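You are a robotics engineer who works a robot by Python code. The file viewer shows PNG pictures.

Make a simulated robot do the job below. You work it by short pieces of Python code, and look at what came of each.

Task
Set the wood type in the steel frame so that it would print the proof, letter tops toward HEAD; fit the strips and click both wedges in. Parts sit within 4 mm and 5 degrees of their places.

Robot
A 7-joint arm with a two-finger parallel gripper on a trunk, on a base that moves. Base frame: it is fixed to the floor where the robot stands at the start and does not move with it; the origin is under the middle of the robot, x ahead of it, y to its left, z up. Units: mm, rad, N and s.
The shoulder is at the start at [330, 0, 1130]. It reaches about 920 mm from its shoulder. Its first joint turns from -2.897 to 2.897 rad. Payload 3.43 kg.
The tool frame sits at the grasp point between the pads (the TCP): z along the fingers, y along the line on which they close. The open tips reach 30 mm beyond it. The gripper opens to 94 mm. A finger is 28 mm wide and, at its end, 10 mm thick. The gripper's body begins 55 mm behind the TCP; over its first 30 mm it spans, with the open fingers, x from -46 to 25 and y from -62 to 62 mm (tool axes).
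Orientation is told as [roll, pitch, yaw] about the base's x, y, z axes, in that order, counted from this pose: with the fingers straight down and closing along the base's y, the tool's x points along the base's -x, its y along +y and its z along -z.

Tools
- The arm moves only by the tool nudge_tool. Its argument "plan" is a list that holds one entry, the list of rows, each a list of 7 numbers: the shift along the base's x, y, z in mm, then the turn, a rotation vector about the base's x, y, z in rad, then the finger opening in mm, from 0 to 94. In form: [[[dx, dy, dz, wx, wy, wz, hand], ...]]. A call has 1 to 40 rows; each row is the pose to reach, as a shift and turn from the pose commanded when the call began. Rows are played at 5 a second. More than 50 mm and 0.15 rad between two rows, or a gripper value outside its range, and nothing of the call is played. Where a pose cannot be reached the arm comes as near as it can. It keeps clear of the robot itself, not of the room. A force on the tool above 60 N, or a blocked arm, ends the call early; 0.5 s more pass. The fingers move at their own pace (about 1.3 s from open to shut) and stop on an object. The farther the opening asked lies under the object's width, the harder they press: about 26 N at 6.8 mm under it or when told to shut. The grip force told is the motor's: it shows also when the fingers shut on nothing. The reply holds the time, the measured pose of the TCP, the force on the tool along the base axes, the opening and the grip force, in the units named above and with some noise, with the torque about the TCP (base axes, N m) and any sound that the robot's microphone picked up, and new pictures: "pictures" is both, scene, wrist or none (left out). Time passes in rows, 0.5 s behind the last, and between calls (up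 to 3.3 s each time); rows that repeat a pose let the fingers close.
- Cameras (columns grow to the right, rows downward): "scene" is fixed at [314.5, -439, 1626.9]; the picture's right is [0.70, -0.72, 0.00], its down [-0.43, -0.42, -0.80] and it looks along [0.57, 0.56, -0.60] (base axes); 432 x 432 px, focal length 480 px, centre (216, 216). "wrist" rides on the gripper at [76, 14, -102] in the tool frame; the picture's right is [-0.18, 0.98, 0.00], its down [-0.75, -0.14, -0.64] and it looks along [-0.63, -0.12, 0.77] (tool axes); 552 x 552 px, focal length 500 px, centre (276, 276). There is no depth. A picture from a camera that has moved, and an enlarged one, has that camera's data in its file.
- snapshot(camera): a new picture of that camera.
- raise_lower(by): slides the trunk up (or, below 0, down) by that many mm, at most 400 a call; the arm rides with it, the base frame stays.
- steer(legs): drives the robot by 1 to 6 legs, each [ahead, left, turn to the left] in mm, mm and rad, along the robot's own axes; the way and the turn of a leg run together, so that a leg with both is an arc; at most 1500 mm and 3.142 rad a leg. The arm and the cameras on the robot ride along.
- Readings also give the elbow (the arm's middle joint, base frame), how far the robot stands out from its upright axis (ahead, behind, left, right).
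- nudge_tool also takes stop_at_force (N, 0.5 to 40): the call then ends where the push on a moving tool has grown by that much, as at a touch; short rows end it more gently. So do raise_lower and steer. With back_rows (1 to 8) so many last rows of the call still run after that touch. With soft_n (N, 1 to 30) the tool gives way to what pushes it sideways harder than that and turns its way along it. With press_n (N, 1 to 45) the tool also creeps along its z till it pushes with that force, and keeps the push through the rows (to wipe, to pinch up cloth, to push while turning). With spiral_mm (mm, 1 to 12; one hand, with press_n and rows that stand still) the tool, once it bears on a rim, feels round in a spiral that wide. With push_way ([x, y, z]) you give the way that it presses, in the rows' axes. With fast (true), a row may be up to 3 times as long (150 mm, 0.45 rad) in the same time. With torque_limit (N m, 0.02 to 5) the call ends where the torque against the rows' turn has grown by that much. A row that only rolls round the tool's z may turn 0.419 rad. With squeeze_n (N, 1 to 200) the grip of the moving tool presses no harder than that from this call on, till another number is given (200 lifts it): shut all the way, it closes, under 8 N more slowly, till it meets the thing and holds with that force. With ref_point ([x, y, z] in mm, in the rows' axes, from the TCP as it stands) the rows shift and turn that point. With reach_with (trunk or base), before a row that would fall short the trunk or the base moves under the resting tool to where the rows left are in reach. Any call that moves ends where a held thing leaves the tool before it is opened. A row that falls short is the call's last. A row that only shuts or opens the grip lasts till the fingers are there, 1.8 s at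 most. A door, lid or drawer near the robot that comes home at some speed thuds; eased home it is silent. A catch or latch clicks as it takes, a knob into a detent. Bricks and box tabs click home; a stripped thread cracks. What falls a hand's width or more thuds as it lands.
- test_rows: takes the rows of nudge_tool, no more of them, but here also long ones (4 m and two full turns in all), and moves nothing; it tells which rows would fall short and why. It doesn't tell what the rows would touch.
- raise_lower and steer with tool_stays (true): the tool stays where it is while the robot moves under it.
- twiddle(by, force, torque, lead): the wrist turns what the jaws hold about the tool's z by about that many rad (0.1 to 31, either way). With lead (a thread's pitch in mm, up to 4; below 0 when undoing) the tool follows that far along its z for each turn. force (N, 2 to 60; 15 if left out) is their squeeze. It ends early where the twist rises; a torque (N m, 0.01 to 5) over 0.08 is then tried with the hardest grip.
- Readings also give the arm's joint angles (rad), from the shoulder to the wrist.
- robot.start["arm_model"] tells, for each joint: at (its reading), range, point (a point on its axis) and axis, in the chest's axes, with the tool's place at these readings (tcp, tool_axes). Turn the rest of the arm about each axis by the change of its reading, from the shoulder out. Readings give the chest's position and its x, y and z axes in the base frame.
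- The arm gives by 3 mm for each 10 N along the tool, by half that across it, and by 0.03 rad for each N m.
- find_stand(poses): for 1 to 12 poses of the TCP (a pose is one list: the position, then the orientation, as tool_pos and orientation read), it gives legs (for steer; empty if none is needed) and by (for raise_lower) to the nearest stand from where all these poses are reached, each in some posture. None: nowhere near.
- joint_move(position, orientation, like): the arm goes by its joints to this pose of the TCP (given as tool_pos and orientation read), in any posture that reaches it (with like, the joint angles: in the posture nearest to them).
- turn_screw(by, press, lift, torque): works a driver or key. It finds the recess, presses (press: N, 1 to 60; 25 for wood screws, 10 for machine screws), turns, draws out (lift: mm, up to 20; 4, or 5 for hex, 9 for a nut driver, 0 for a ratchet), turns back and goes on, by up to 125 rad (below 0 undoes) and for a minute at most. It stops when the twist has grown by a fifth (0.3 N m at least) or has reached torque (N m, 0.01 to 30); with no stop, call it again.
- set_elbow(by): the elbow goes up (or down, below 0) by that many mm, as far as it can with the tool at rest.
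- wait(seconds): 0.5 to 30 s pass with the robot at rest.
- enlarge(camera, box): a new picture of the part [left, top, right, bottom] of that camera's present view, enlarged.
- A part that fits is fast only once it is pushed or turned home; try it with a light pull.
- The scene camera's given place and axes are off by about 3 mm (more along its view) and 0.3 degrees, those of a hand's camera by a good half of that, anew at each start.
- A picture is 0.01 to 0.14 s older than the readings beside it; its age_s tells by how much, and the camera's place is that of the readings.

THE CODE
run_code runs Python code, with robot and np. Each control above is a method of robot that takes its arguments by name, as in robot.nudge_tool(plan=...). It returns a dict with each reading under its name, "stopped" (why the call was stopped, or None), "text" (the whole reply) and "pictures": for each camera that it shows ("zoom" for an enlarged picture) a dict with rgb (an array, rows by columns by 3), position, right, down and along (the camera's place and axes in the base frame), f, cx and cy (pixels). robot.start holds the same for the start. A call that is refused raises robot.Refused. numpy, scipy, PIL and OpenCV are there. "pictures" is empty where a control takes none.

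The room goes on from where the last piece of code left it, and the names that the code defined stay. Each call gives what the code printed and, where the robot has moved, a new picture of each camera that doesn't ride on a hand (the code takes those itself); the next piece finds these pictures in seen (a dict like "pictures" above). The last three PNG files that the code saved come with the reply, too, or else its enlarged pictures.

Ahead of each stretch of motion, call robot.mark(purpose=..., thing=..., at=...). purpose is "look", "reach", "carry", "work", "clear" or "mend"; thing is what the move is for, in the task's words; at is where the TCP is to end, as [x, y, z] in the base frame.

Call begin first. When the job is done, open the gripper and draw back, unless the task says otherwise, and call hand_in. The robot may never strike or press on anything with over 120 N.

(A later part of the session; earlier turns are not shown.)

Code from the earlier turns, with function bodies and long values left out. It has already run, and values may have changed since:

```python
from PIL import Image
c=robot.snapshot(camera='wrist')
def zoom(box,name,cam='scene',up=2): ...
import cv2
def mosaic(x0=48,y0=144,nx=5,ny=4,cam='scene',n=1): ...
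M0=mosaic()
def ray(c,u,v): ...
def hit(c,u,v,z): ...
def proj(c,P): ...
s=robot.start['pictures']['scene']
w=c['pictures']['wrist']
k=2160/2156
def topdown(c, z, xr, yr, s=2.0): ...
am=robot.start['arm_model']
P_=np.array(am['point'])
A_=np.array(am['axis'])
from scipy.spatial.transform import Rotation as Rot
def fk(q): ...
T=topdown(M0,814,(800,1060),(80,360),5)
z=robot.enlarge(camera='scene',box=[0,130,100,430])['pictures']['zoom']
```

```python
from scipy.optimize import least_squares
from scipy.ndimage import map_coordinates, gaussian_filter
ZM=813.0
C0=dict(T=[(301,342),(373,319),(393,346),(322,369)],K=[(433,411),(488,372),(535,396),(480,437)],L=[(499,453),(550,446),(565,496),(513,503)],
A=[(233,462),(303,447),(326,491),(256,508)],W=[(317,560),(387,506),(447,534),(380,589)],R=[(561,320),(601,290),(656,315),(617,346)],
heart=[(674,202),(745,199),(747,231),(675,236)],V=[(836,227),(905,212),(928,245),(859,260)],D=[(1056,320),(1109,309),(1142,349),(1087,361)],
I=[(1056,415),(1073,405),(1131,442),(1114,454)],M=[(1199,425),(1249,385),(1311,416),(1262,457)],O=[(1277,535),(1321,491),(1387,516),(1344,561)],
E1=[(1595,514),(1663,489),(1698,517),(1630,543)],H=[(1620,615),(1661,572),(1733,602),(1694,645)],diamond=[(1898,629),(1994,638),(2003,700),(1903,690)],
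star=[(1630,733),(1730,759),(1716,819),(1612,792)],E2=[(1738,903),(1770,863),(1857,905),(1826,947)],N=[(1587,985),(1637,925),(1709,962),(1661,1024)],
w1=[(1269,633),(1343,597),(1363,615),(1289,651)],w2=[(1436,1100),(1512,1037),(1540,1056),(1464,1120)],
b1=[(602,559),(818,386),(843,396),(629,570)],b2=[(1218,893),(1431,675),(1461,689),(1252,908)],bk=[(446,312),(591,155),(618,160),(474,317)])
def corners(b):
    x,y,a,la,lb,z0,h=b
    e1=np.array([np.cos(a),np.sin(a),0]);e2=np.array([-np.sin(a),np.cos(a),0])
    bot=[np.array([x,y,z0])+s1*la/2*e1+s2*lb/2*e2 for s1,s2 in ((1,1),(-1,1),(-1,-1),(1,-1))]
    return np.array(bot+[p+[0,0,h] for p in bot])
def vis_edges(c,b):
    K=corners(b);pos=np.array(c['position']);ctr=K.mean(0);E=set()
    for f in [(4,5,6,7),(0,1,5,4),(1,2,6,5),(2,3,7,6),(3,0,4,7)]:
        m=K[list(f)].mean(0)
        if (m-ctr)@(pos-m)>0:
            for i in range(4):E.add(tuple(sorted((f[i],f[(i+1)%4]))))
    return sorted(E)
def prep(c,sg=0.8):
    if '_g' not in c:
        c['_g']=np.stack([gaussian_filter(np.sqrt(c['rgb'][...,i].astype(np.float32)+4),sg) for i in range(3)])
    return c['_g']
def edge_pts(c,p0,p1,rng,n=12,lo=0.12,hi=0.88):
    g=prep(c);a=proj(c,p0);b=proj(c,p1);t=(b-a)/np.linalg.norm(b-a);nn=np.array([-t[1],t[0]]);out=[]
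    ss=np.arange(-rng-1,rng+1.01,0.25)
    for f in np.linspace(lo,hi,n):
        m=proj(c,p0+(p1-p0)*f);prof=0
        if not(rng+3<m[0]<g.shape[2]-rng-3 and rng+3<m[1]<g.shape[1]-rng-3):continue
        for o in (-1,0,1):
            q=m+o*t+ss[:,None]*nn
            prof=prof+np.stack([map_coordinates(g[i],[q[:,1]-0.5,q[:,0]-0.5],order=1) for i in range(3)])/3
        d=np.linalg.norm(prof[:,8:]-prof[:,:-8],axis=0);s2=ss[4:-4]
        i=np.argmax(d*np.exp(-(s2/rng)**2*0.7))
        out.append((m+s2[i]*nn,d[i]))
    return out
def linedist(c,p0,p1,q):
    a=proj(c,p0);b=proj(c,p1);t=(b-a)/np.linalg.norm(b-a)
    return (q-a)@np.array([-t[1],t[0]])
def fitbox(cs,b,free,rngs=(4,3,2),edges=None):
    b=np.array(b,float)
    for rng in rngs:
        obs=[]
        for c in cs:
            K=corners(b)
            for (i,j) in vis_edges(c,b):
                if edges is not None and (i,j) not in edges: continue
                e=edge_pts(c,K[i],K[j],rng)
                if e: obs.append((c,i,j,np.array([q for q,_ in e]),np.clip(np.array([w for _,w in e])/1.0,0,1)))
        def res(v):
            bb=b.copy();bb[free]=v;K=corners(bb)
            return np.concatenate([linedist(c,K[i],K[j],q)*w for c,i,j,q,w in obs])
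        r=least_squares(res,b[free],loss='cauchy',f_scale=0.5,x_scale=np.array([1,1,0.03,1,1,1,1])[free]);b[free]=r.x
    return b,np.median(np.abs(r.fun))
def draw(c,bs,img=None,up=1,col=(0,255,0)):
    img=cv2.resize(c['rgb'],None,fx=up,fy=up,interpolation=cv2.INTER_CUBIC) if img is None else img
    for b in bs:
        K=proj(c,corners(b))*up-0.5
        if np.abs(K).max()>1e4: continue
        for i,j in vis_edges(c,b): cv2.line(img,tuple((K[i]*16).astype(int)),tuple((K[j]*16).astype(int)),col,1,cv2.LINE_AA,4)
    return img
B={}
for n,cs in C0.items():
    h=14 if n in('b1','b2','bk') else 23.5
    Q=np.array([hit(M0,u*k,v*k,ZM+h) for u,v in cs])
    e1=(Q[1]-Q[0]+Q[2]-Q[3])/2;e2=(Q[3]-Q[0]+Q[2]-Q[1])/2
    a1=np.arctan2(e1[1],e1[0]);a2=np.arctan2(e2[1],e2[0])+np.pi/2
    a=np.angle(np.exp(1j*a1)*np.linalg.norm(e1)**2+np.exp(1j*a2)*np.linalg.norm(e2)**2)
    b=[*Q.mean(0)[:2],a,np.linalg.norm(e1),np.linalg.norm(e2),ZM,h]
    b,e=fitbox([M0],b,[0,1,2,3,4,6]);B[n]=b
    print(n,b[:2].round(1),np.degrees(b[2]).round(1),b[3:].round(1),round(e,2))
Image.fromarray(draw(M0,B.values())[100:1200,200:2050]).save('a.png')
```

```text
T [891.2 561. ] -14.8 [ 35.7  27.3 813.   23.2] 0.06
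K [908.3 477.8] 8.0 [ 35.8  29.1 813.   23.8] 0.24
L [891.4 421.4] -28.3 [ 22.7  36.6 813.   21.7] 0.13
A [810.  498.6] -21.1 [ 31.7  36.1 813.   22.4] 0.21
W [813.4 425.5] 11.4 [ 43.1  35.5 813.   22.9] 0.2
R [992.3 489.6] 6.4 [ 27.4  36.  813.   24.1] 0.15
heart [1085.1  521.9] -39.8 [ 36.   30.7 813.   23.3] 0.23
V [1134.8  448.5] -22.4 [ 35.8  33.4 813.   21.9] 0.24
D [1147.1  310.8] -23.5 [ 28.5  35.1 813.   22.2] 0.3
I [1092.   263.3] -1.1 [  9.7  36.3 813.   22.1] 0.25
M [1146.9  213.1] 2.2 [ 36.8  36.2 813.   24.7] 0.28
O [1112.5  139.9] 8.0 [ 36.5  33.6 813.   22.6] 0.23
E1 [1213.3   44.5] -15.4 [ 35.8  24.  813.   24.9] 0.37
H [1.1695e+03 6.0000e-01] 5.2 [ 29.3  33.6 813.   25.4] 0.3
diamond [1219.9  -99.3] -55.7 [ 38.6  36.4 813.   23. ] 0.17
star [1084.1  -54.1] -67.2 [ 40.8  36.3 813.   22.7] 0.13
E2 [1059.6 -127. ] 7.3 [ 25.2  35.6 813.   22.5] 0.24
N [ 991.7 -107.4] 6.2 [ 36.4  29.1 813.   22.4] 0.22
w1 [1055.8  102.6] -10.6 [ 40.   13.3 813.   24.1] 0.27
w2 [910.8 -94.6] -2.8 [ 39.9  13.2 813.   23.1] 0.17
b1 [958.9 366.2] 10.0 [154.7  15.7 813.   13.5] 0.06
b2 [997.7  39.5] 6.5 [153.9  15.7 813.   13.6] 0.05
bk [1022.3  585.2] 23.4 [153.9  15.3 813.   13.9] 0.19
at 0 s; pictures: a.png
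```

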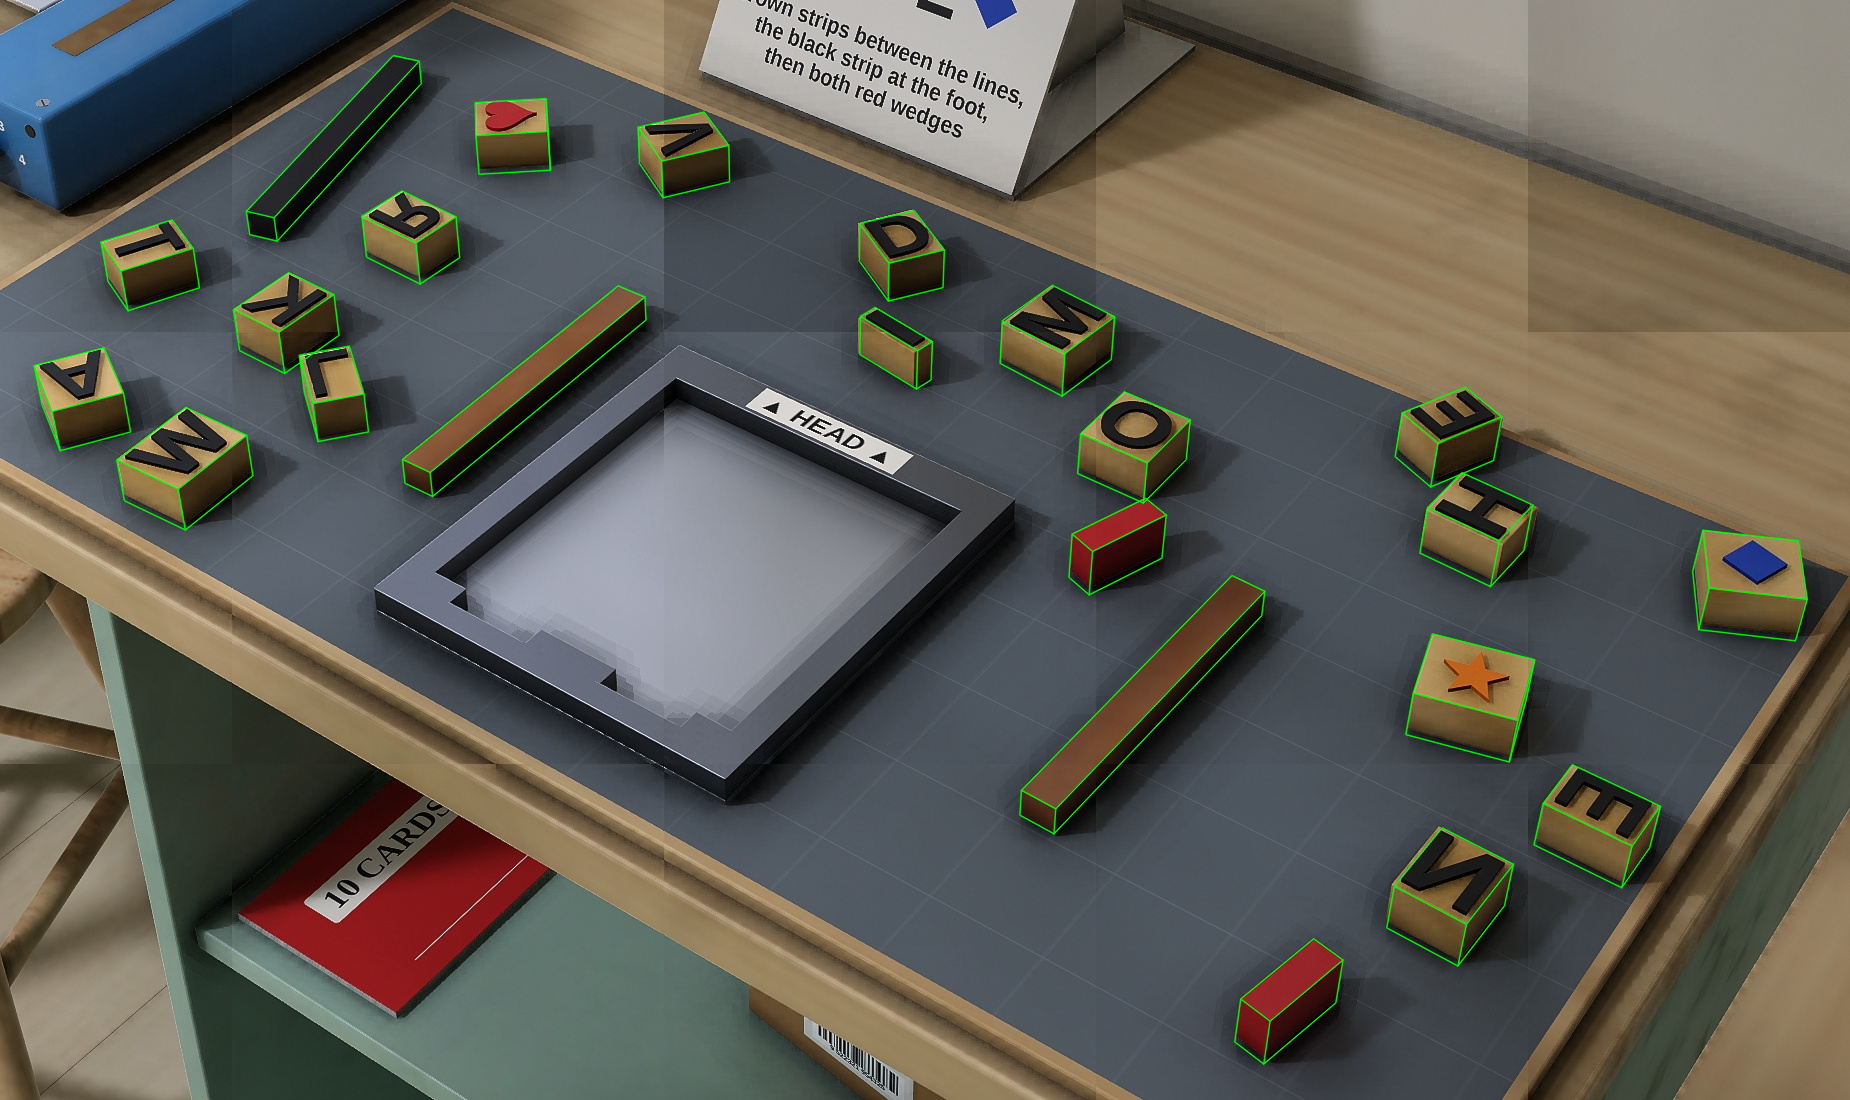

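```python
UP=dict(T=-14.8,A=-111.1,W=101.4,M=92.2,L=-118.3,heart=140.2,V=157.6,D=-113.5,E1=-15.4,E2=97.3,H=95.2,I=88.9,O=8.0,star=-157.2,diamond=34.3)
def crop(c,xy,up,z,half=26,s=6,halfw=None):
    halfw=halfw or half
    a=np.radians(up);e=np.array([np.cos(a),np.sin(a)]);r=np.array([np.sin(a),-np.cos(a)])
    U,V=np.meshgrid((np.arange(int(2*halfw*s))+0.5)/s-halfw,half-(np.arange(int(2*half*s))+0.5)/s)
    X=xy[0]+V*e[0]+U*r[0];Y=xy[1]+V*e[1]+U*r[1]
    uv=proj(c,np.stack([X,Y,np.full_like(X,z)],-1)).astype(np.float32)
    return cv2.remap(c['rgb'],uv[...,0]-0.5,uv[...,1]-0.5,cv2.INTER_CUBIC)
LINES=[['M','A','D','E1','heart'],['star','W','I','T','H'],['L','O','V','E2','diamond']]
im=np.vstack([np.hstack([crop(M0,B[n][:2],UP[n],ZM+22.5) for n in L[::-1]]) for L in LINES])
Image.fromarray(im).save('a.png')
im=np.hstack([cv2.resize(M0['rgb'][v-70:v+70,u-70:u+70],None,fx=5,fy=5,interpolation=cv2.INTER_CUBIC) for u,v in ((1318,642),(1490,1098))])
Image.fromarray(im).save('b.png')
for nm,(u,v,z) in dict(stoolleg=(252,1335,0),stoolleg2=(83,910,0),panel=(470,1500,0)).items(): print(nm,hit(M0,u,v,z))
def wrap(a): return (a+180)%360-180
poses=[[*B[n][:2],860,0,0,np.radians(wrap(UP[n]+90))] for n in ('diamond','heart','E1','T','A','E2','V')]+[[1022,585,850,0,0,0.4],[911,-95,860,0,0,0],[850,230,860,0,0,1.7],[980,250,860,0,0,1.7]]
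r=robot.find_stand(poses=[[float(x) for x in p] for p in poses]);print(r['text'])
```

```text
stoolleg [793.37467362 727.05644726   0.        ]
stoolleg2 [ 920.36550432 1143.82591208    0.        ]
panel [ 8.19872485e+02  5.26103025e+02 -2.27373675e-13]
legs: [[375.0, 75.0, 0.0]]
by: 0.0
at 0 s; pictures: scene, a.png, b.png
```

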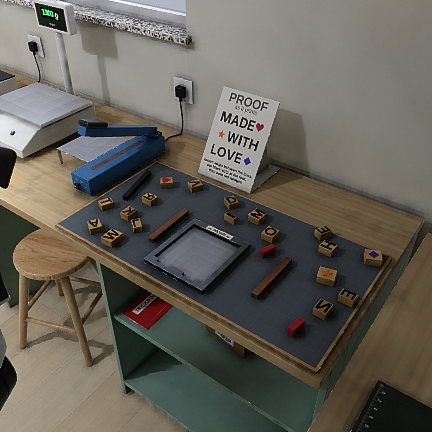

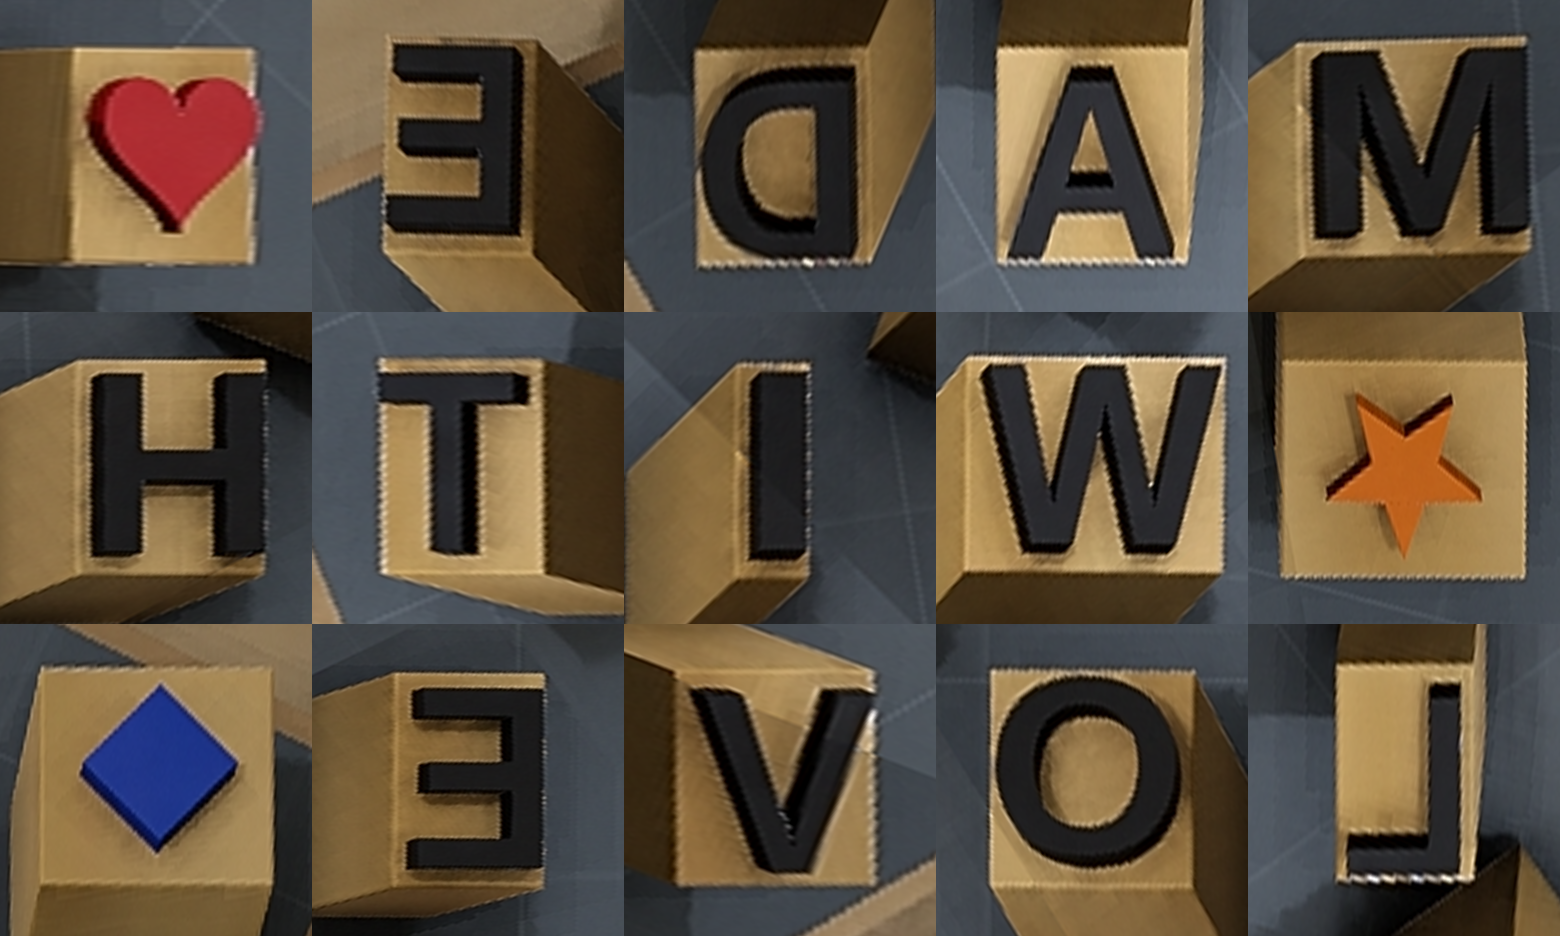

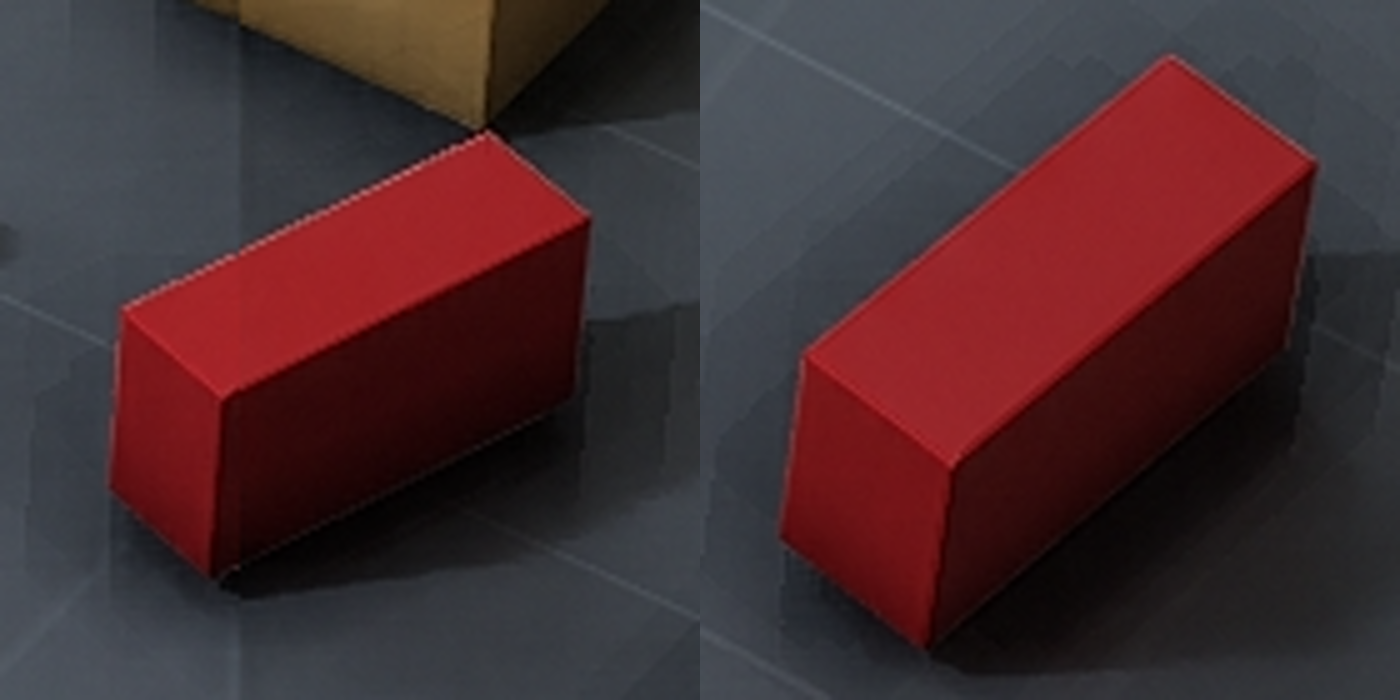

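```python
UP['star']=22.8
RNG=np.array(am['range'])
def Rt(yaw): return Rot.from_euler('z',yaw,degrees=True).as_matrix()@np.diag([-1.,1,-1])
def ik(p,yaw,q0,elb=0.0):
    R0=Rt(yaw)
    def res(q):
        t,R,pts=fk(q)
        w=pts[5]/np.linalg.norm(pts[5]);e=pts[3]-w*(pts[3]@w);l=np.cross([0,0,1],w);l/=np.linalg.norm(l);u=np.cross(w,l)
        return np.r_[t-p,200*Rot.from_matrix(R@R0.T).as_rotvec(),5*(np.arctan2(e@u,e@l)-elb)]
    lo=RNG[:,0].copy();hi=RNG[:,1].copy();lo[6]=-9;hi[6]=9
    r=least_squares(res,np.clip(q0,lo+1e-3,hi-1e-3),bounds=(lo,hi),max_nfev=60)
    return r.x,np.linalg.norm(r.fun[:6])
tg={n:(B[n][:2],wrap(UP[n]-90) if n not in 'ADL' else wrap(UP[n]+90)) for n in UP}
tg.update(bk=(B['bk'][:2],23),w2=(B['w2'][:2],0),hr=((985,170),98),hl=((968,290),98),fr=((880,155),98),fl=((865,280),-82),wr=((850,180),-82))
for sh in ([650,130,1130],[650,130,1230],[620,130,1180]):
    print(sh)
    for n,(xy,yaw) in tg.items():
        p=np.r_[xy,858]-sh
        q0=np.array([-np.arctan2(p[1],p[0])-0.6,1.5,1.3,1.2,-1.4,-1.7,-0.5-np.radians(yaw)])
        q,e=ik(p,yaw,q0,0.2)
        if n in('diamond','E1','heart','bk','hr','hl','fr','fl','wr','w2','T','A','D'):print('  ',n,round(yaw),q.round(2),round(e,1))
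```

```text
[650, 130, 1130]
   T -105 [-1.86  1.62  1.82  1.59 -1.62 -1.33  2.12] 0.0
   A -21 [-2.11  1.64  1.82  1.93 -1.55 -1.32  0.55] 0.0
   heart 50 [-1.36  1.6   1.83  1.17 -1.7  -1.35 -0.68] 0.0
   D -24 [-1.09  1.62  1.82  1.44 -1.65 -1.33  0.07] 0.0
   E1 -105 [-0.51  1.6   1.82  1.25 -1.68 -1.34  1.11] 0.0
   diamond -56 [-0.17  1.59  1.83  1.02 -1.73 -1.36  0.14] 0.0
   bk 23 [-1.5   1.6   1.83  1.16 -1.7  -1.35 -0.04] 0.0
   w2 0 [-0.31  1.64  1.82  2.12 -1.5  -1.32 -1.82] 0.0
   hr 98 [-1.15  1.64  1.82  2.14 -1.49 -1.32 -2.71] 0.0
   hl 98 [-1.47  1.64  1.82  2.08 -1.51 -1.32 -2.32] 0.0
   fr 98 [-1.23  1.63  1.85  2.47 -1.38 -1.35 -2.97] 0.0
   fl -82 [-1.71  1.64  1.84  2.38 -1.42 -1.34  0.75] 0.0
   wr -82 [-1.38  1.62  1.86  2.55 -1.35 -1.37  0.25] 0.0
[650, 130, 1230]
   T -105 [-1.83  1.47  1.93  1.49 -1.5  -1.21  2.13] 0.0
   A -21 [-2.07  1.48  1.96  1.83 -1.37 -1.22  0.55] 0.0
   heart 50 [-1.31  1.45  1.9   1.07 -1.62 -1.22 -0.64] 0.0
   D -24 [-1.05  1.47  1.91  1.34 -1.54 -1.21  0.1 ] 0.0
   E1 -105 [-0.47  1.45  1.9   1.15 -1.6  -1.22  1.14] 0.0
   diamond -56 [-0.12  1.44  1.9   0.9  -1.67 -1.23  0.19] 0.0
   bk 23 [-1.46  1.45  1.9   1.05 -1.63 -1.22 -0.  ] 0.0
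   w2 0 [-0.27  1.48  2.    2.02 -1.29 -1.23 -1.82] 0.0
   hr 98 [-1.11  1.48  2.    2.04 -1.28 -1.24 -2.71] 0.0
   hl 98 [-1.44  1.48  1.99  1.99 -1.31 -1.23 -2.32] 0.0
   fr 98 [-1.21  1.45  2.1   2.36 -1.1  -1.3  -2.96] 0.0
   fl -82 [-1.68  1.46  2.06  2.27 -1.16 -1.27  0.75] 0.0
   wr -82 [-1.37  1.44  2.13  2.43 -1.05 -1.32  0.27] 0.0
[620, 130, 1180]
   T -105 [-1.77  1.55  1.87  1.49 -1.57 -1.27  2.11] 0.0
   A -21 [-2.    1.56  1.89  1.85 -1.47 -1.27  0.51] 0.0
   heart 50 [-1.25  1.52  1.87  1.01 -1.69 -1.29 -0.62] 0.0
   D -24 [-1.    1.53  1.87  1.27 -1.62 -1.28  0.14] 0.0
   E1 -105 [-0.43  1.52  1.87  1.06 -1.67 -1.29  1.22] 0.0
   diamond -56 [-0.08  1.5   1.87  0.78 -1.74 -1.31  0.28] 0.0
   bk 23 [-1.4   1.52  1.87  1.01 -1.68 -1.29 -0.01] 0.0
   w2 0 [-0.32  1.56  1.9   2.01 -1.42 -1.27 -1.72] 0.0
   hr 98 [-1.08  1.56  1.9   2.01 -1.42 -1.27 -2.66] 0.0
   hl 98 [-1.38  1.56  1.9   1.95 -1.44 -1.27 -2.3 ] 0.0
   fr 98 [-1.18  1.55  1.96  2.34 -1.28 -1.31 -2.91] 0.0
   fl -82 [-1.61  1.56  1.94  2.26 -1.32 -1.3   0.74] 0.0
   wr -82 [-1.32  1.54  1.98  2.42 -1.24 -1.33  0.29] 0.0
at 0 s; pictures: none, as the robot has not moved
```

```python
robot.mark(purpose='reach',thing='wood type',at=[606,662,1092])
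r=robot.steer(legs=[[270,100,0]])
print(r['text'])
print({k:v for k,v in r['pictures']['scene'].items() if k!='rgb'})
c=robot.snapshot(camera='wrist')['pictures']['wrist'];W_start=c
Image.fromarray(c['rgb']).save('c.png')
```

```text
clock: 2.6
tool_pos: [603.1, 665.7, 1092.1]
orientation: [0.001, 0.0, 0.005]
wrist_force: [-1.2, 0.3, -0.5]
wrist_torque: [0.03, 0.03, 0.04]
opening: 94.2
finger_force: 0.0
joint angles: [-2.166, 1.613, 1.114, 1.192, -1.433, -2.011, 0.995]
elbow: [417.2, 426.5, 1163.3]
trunk travel left (down, up): [-325.0, 285.0]
robot x, y, heading: [269.6, 100.5, 0.007]
stands out: [555.0, 450.0, 652.0, 323.0]
chest position: [598.6, 104.1, 1130.4]
chest axes: [[1.0, 0.0044, -0.0001], [-0.0044, 1.0, -0.0002], [0.0001, 0.0002, 1.0]]
{'position': array([ 314.5, -439. , 1626.9]), 'right': array([ 0.6983, -0.7158,  0.    ]), 'down': array([-0.4324, -0.4218, -0.7969]), 'along': array([ 0.5705,  0.5565, -0.6041]), 'f': 479.7, 'cx': 216.0, 'cy': 216.0, 'age_s': 0.098}
at 3 s; pictures: scene, c.png
```

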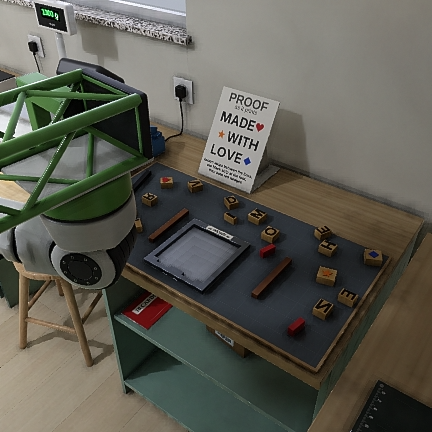

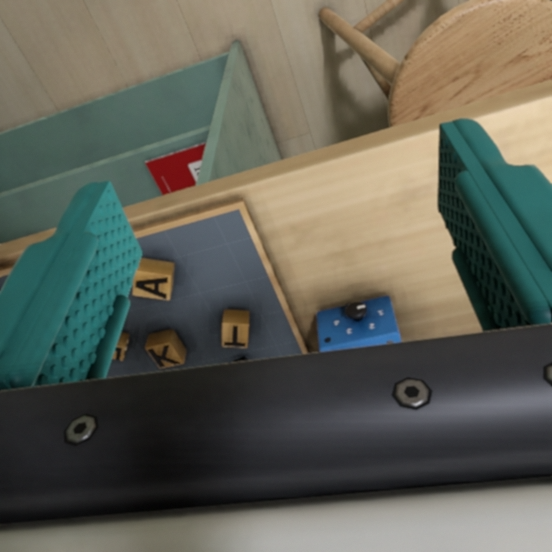

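```python
z=robot.enlarge(camera='wrist',box=[100,180,320,400])['pictures']['zoom'];W1=z
print({k:v for k,v in z.items() if k!='rgb'})
Image.fromarray(draw(z,[B[n] for n in ('A','T','K','L','W')],up=2)).save('a.png')
def tri(obs):
    A=np.zeros((3,3));b=np.zeros(3)
    for c,u,v in obs:
        d=ray(c,u,v);d/=np.linalg.norm(d);Mx=np.eye(3)-np.outer(d,d);A+=Mx;b+=Mx@np.array(c['position'])
    p=np.linalg.solve(A,b)
    return p,[np.round(proj(c,p)-[u,v],1) for c,u,v in obs]
print(tri([(M0,60,479),(W_start,239.5,209.5)]))
```

```text
{'position': array([ 526.9,  678.2, 1194.4]), 'right': array([ 0.1795,  0.9837, -0.001 ]), 'down': array([ 0.7543, -0.137 ,  0.6421]), 'along': array([ 0.6315, -0.116 , -0.7666]), 'f': 1254.4, 'cx': 441.6, 'cy': 240.9, 'age_s': 0.022}
(array([758.11863385, 601.84250898, 810.18596176]), [array([ 3.1, -3.6]), array([-0.5, -2.3])])
at 3 s; pictures: a.png
```

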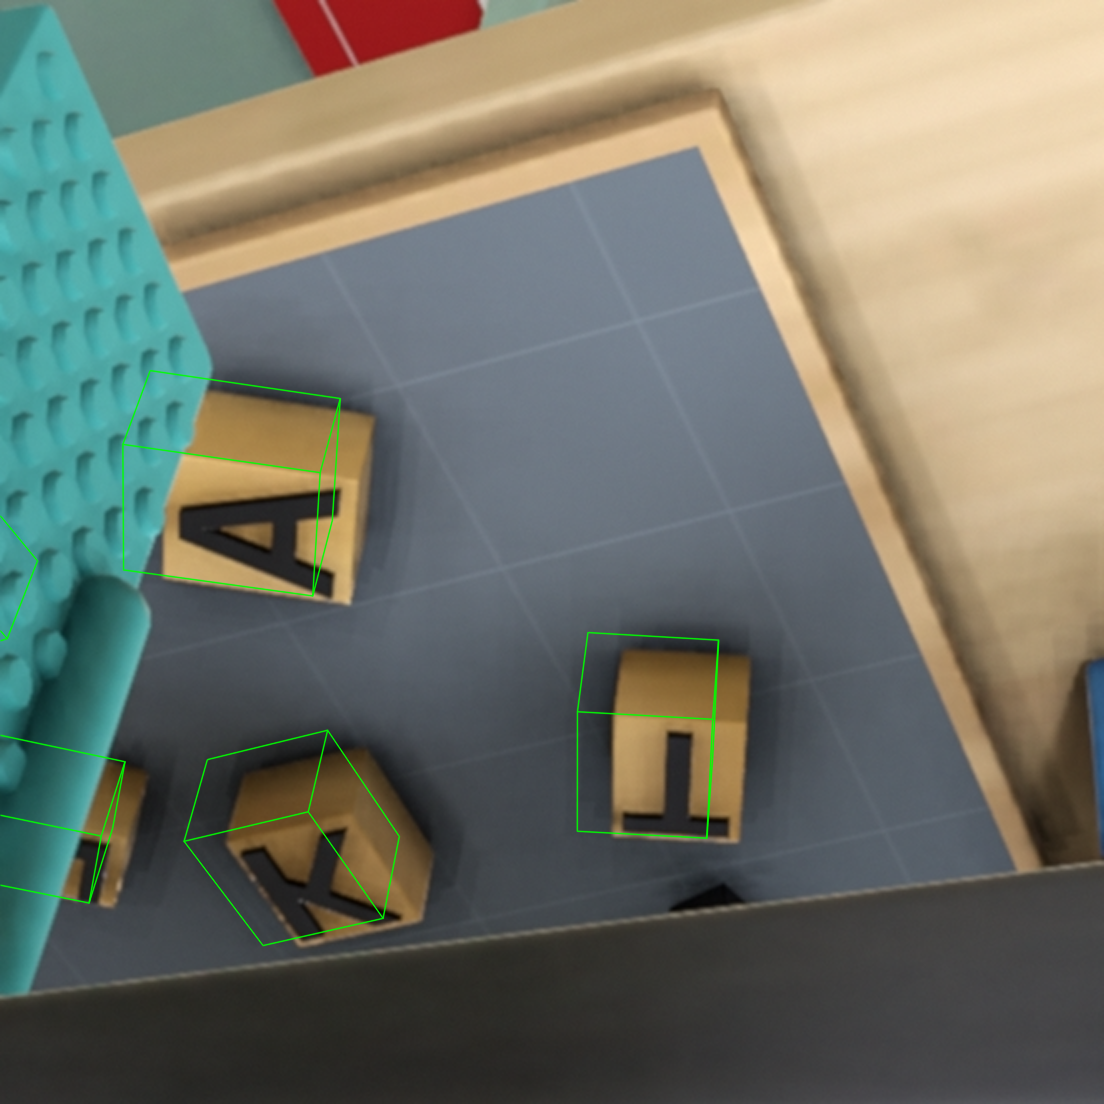

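```python
for i in range(4):
    r=robot.snapshot(camera='wrist');c=r['pictures']['wrist'];print([k for k in r if k!='pictures'],c['position'],c['along'])
ST={}
def upd(r):
    ST['p']=np.array(r['tool_pos'],float);ST['o']=np.array(r['orientation'],float);ST['g']=r['opening'];ST['r']=r
    return r
def Rbase(o): return Rot.from_euler('xyz',o)
def show(r,extra=''):
    print(extra,'t',r['clock'],'pos',r['tool_pos'],'ori',np.degrees(r['orientation']).round(2).tolist(),'F',r['wrist_force'],'T',r['wrist_torque'],'open',r['opening'],r['finger_force'],'q',np.round(r['joint angles'],2).tolist(),'stop',r['stopped'])
    known=('clock','tool_pos','orientation','wrist_force','wrist_torque','opening','finger_force','joint angles','elbow','trunk travel','robot x','stands out','chest')
    for l in r['text'].split('\n'):
        if not l.startswith(known): print('   >>',l)
ST.update(p=np.array([603.1,665.7,1092.1]),o=np.array([0.001,0,0.005]),g=94.0,gc=94.0,yaw=0.29)
def cur_yaw():
    y=np.degrees(ST['o'][2]);return y+360*round((ST['yaw']-y)/360)
def mkrows(seq):
    # seq: absolute (x,y,z,yaw,open[,tilt rotvec]) ; rows relative to the present pose
    R0=Rbase(ST['o']);rows=[];y0=cur_yaw()
    for s in seq:
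        R=Rot.from_euler('z',s[3],degrees=True)
        if len(s)>5: R=Rot.from_rotvec(s[5:8])*R
        rv=(R*R0.inv()).as_rotvec();a=np.linalg.norm(rv)
        if abs(s[3]-y0)>120 and rv[2]*(s[3]-y0)<0: rv=rv*(a-2*np.pi)/a
        rows.append([float(v) for v in (*(np.array(s[:3])-ST['p']),*rv,np.clip(s[4],0,94))])
    return rows
def play(seq,quiet=False,**kw):
    r=upd(robot.nudge_tool(plan=[mkrows(seq)],**kw));ST['yaw']=seq[-1][3];ST['gc']=seq[-1][4]
    if not quiet: show(r)
    return r
def here(): return np.r_[ST['p'],cur_yaw(),ST['gc']]
def sm(t): t=np.clip(t,0,1);return t*t*(3-2*t)
def path(wps,v=40,w=7.5,rad=25,ease=3):
    # rounded polyline through (x,y,z,yaw,open), eased at both ends
    W=np.array([here()]+[np.array(x,float) for x in wps]);P=[W[0]]
    for i in range(1,len(W)-1):
        l0=np.linalg.norm((W[i]-W[i-1])[:3]);l1=np.linalg.norm((W[i+1]-W[i])[:3])
        a=W[i]+(W[i-1]-W[i])*min(0.5,rad/max(l0,1e-6));b=W[i]+(W[i+1]-W[i])*min(0.5,rad/max(l1,1e-6))
        P+=[(1-t)**2*a+2*t*(1-t)*W[i]+t*t*b for t in np.linspace(0,1,12)]
    P=np.array(P+[W[-1]]);d=np.diff(P,axis=0)
    cost=np.maximum(np.linalg.norm(d[:,:3],axis=1)/np.where(np.abs(d[:,2])>np.linalg.norm(d[:,:2],axis=1),v*0.5,v),np.abs(d[:,3])/w)+1e-9
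    S=np.r_[0,np.cumsum(cost)];n=int(np.ceil(S[-1]+ease-1))
    n=max(n,2)
    vel=np.minimum(1,np.minimum(np.arange(n)+0.7,np.arange(n)[::-1]+0.5)/ease)
    while vel.sum()<S[-1]:
        n+=1;vel=np.minimum(1,np.minimum(np.arange(n)+0.7,np.arange(n)[::-1]+0.5)/ease)
    s=np.cumsum(vel)/vel.sum()*S[-1]
    return [np.array([np.interp(x,S,P[:,j]) for j in range(5)]) for x in s]
seq=path([[850,265,975,2,94]])
print(len(seq),robot.test_rows(plan=[mkrows(seq+[np.array([1147,213,900,2,55])])])['text'])
```

```text
['stopped', 'text', 'taken'] [ 526.9  678.2 1194.4] [ 0.6315 -0.116  -0.7666]
['stopped', 'text', 'taken'] [ 526.9  678.2 1194.4] [ 0.6315 -0.116  -0.7666]
['stopped', 'text', 'taken'] [ 526.9  678.2 1194.4] [ 0.6315 -0.116  -0.7666]
['stopped', 'text', 'taken'] [ 526.9  678.2 1194.4] [ 0.6315 -0.116  -0.7666]
15 would fall short: row 10, 11, 12, 13, 14, 15, 16 (row 10: the arm would meet the robot's body; short by 20.0 mm and 0.0 rad; another posture of the arm reaches the last pose; with reach_with the robot looks for a place from which the rows are in reach)
at 3 s; pictures: scene
```

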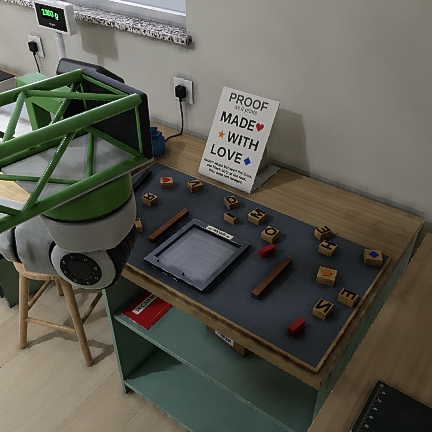

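```python
def test(wps):
    t=robot.test_rows(plan=[mkrows([np.array(w,float) for w in wps])])['text'];return t
for z in (990,960,940,920):
    print(z,test([[780,450,z,2,94],[850,265,z,2,94],[1147,213,900,2,55]]))
base=[[800,450,930,2,94],[900,300,920,2,94]]
for nm,w in dict(wr=[850,180,900,-82,50],wr2=[850,180,930,-82,50],wl=[840,270,930,-82,50],fr=[890,155,910,98,50],hr=[985,170,910,98,50],dia=[1220,-99,860,-56,50],bk=[1022,585,850,23,40],w2=[911,-95,900,0,40]).items():
    print(nm,test(base+[w]))
```

```text
990 every row is in reach
960 every row is in reach
940 every row is in reach
920 every row is in reach
wr every row is in reach
wr2 every row is in reach
wl every row is in reach
fr every row is in reach
hr every row is in reach
dia every row is in reach
bk every row is in reach
w2 every row is in reach
at 3 s; pictures: scene
```

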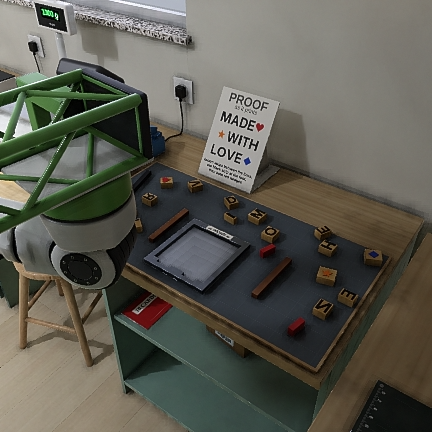

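```python
seq=path([[770,450,965,1,94],[868,250,940,2,94]],rad=90)
t=robot.test_rows(plan=[mkrows(seq)])['text'];print(len(seq),t)
if t.startswith('every'):
    robot.mark(purpose='reach',thing='type M',at=[868,250,940])
    r=play(seq)
def wshot(n=2):
    # n x n mosaic of the upper part of the wrist picture
    s=552//n;img=np.zeros((552*n,552*n,3),np.uint8)
    for j in range(n):
        for i in range(n):
            if j*s>400: continue
            z=robot.enlarge(camera='wrist',box=[s*i,s*j,s*(i+1),s*(j+1)])['pictures']['zoom']
            img[j*552:(j+1)*552,i*552:(i+1)*552]=z['rgb']
            if i==0 and j==0:c={k_:v for k_,v in z.items() if k_!='rgb'}
    c['rgb']=img[:int(400*n)];c['tp']=ST['p'].copy();c['to']=ST['o'].copy()
    return c
W2=wshot(3)
Image.fromarray(draw(W2,B.values())).save('a.png')
```

```text
16 every row is in reach
 t 6.3 pos [866.8, 249.2, 940.8] ori [-0.11, 0.11, 2.06] F [-0.2, -0.5, -0.7] T [0.0, 0.02, -0.04] open 94.2 0.0 q [-1.58, 1.47, 1.46, 2.26, -1.57, -1.72, -0.71] stop None
   >> joints allow a turn about the tool's z of: [3.665, -2.269]
at 6 s; pictures: scene, a.png
```

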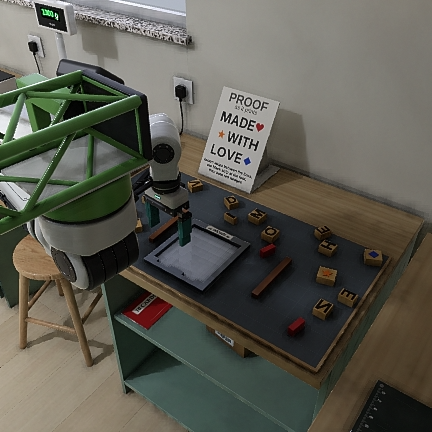

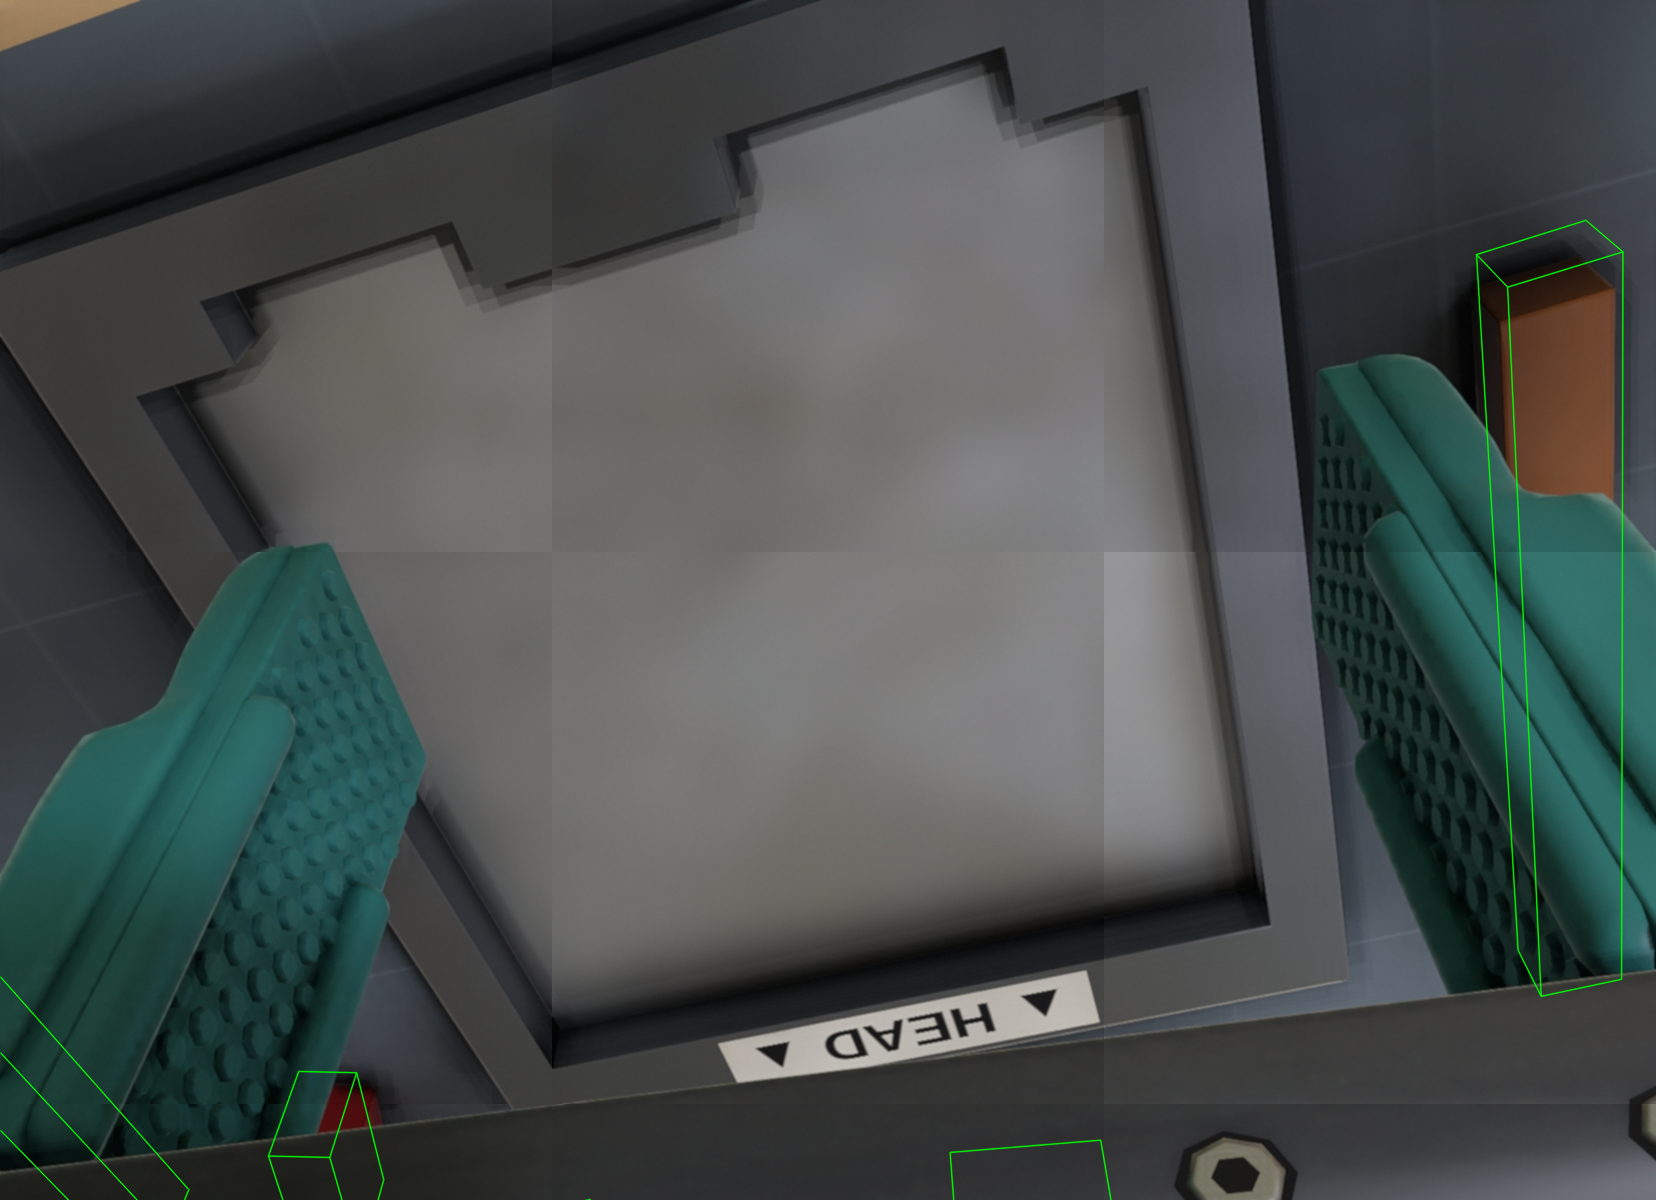

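```python
def corr(c,d):
    R=np.stack([c['right'],c['down'],c['along']],1);U,_,Vt=np.linalg.svd(R);R=U@Vt
    R2=R@Rot.from_rotvec(d[3:6]).as_matrix();c2=dict(c)
    c2.update(position=np.array(c['position'])+R@d[:3],right=R2[:,0],down=R2[:,1],along=R2[:,2]);return c2
def td(col,row): return proj(M0,[1060-(row-0.5)/5,360-(col-0.5)/5,814])
# frame coordinates: origin head-right inner corner, u to the left along the line, v toward the foot
def F2W(fp,u,v,z=0):
    a=fp[2];return np.array([fp[0]-u*np.sin(a)-v*np.cos(a),fp[1]+u*np.cos(a)-v*np.sin(a),z])
PT=[(td(936,114),(553,1068)),(td(157,225),(1271,925)),(td(274,1037),(1148,87)),(td(1054,930),(137,397)),(td(367,1077),(1004,46)),(td(768,1022),(452,222)),(td(975,993),(201,302)),(td(72,132),(1349,980)),
 (td(332,105),(1099,1021)),(td(735,50),(737,1082)),(td(745,131),(719,1044)),(td(343,186),(1087,971))]
for a,b in PT:
    p,e=tri([(M0,*a),(W2,*b)]);print(p.round(1),e)
for a,b in [((602,559),(1614,288)),((629,570),(1500,320))]:
    print(tri([(M0,a[0]*k,a[1]*k),(W2,*b)]))
# fingertips in the tool frame
Rtool=Rbase(ST['o']).as_matrix()@np.diag([-1.,1,-1])
for (u,v),y in (((328,543),-47.1),((426,760),-47.1),((1320,371),47.1),((1313,630),47.1),((255,555),-57),((1420,358),57)):
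    d=Rtool.T@ray(W2,u,v);p=Rtool.T@(W2['position']-ST['p']);print(p.round(1),(p+d*(30-p[2])/d[2]).round(1))
zf=robot.enlarge(camera='scene',box=[135,185,207,257])['pictures']['zoom']
im=cv2.resize(zf['rgb'],None,fx=3,fy=3,interpolation=cv2.INTER_CUBIC)
for x in (-14,14):
    for y in (-57,-47,47,57):
        for zz in (30,):
            q=proj(zf,ST['p']+Rtool@[x,y,zz])*3;cv2.circle(im,tuple(q.astype(int)),3,(255,0,0),-1)
Image.fromarray(im).save('a.png')
```

```text
[1027.2  164.1  826.2] [array([ 0.6, -1.3]), array([-0.4, -2.5])]
[1003.1  314.9  829.5] [array([ 1. , -2.1]), array([-1.5, -5.1])]
[848.3 295.6 823.9] [array([ 5.1, -1.7]), array([  6.7, -16.8])]
[869.2 142.1 824.2] [array([ 3.7, -3.1]), array([ -0.1, -12.3])]
[840.3 276.9 824.3] [array([ 5.3, -1.9]), array([  6.2, -18.1])]
[851.  197.9 824.7] [array([ 4.7, -2.9]), array([  1.5, -15.9])]
[856.9 157.7 824. ] [array([ 3.9, -2.9]), array([  0.3, -13.2])]
[1020.3  330.6  830.3] [array([ 0.7, -1.7]), array([-1.5, -3.9])]
[1026.9  280.9  828.8] [array([ 0.6, -1.5]), array([-1. , -3.2])]
[1038.2  202.6  826.8] [array([-0.1,  0.5]), array([0.3, 1.2])]
[1023.6  201.3  827.1] [array([ 0.9, -2. ]), array([-0.9, -4.2])]
[1011.4  279.1  828.7] [array([ 1. , -2.1]), array([-1.3, -4.8])]
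(array([885.69329128, 362.23955192, 823.67743395]), [array([ 5. , -1.8]), array([  8.2, -15.2])])
(array([886.65022462, 344.93938991, 827.06956257]), [array([ 4.5, -2. ]), array([  6.1, -14.3])])
[  74.7   13.7 -101.4] [ 11.8 -48.2  30. ]
[  74.7   13.7 -101.4] [-15.6 -48.3  30. ]
[  74.7   13.7 -101.4] [11.6 47.5 30. ]
[  74.7   13.7 -101.4] [-16.6  47.3  30. ]
[  74.7   13.7 -101.4] [ 11.9 -55.8  30. ]
[  74.7   13.7 -101.4] [11.1 56.3 30. ]
at 6 s; pictures: a.png
```

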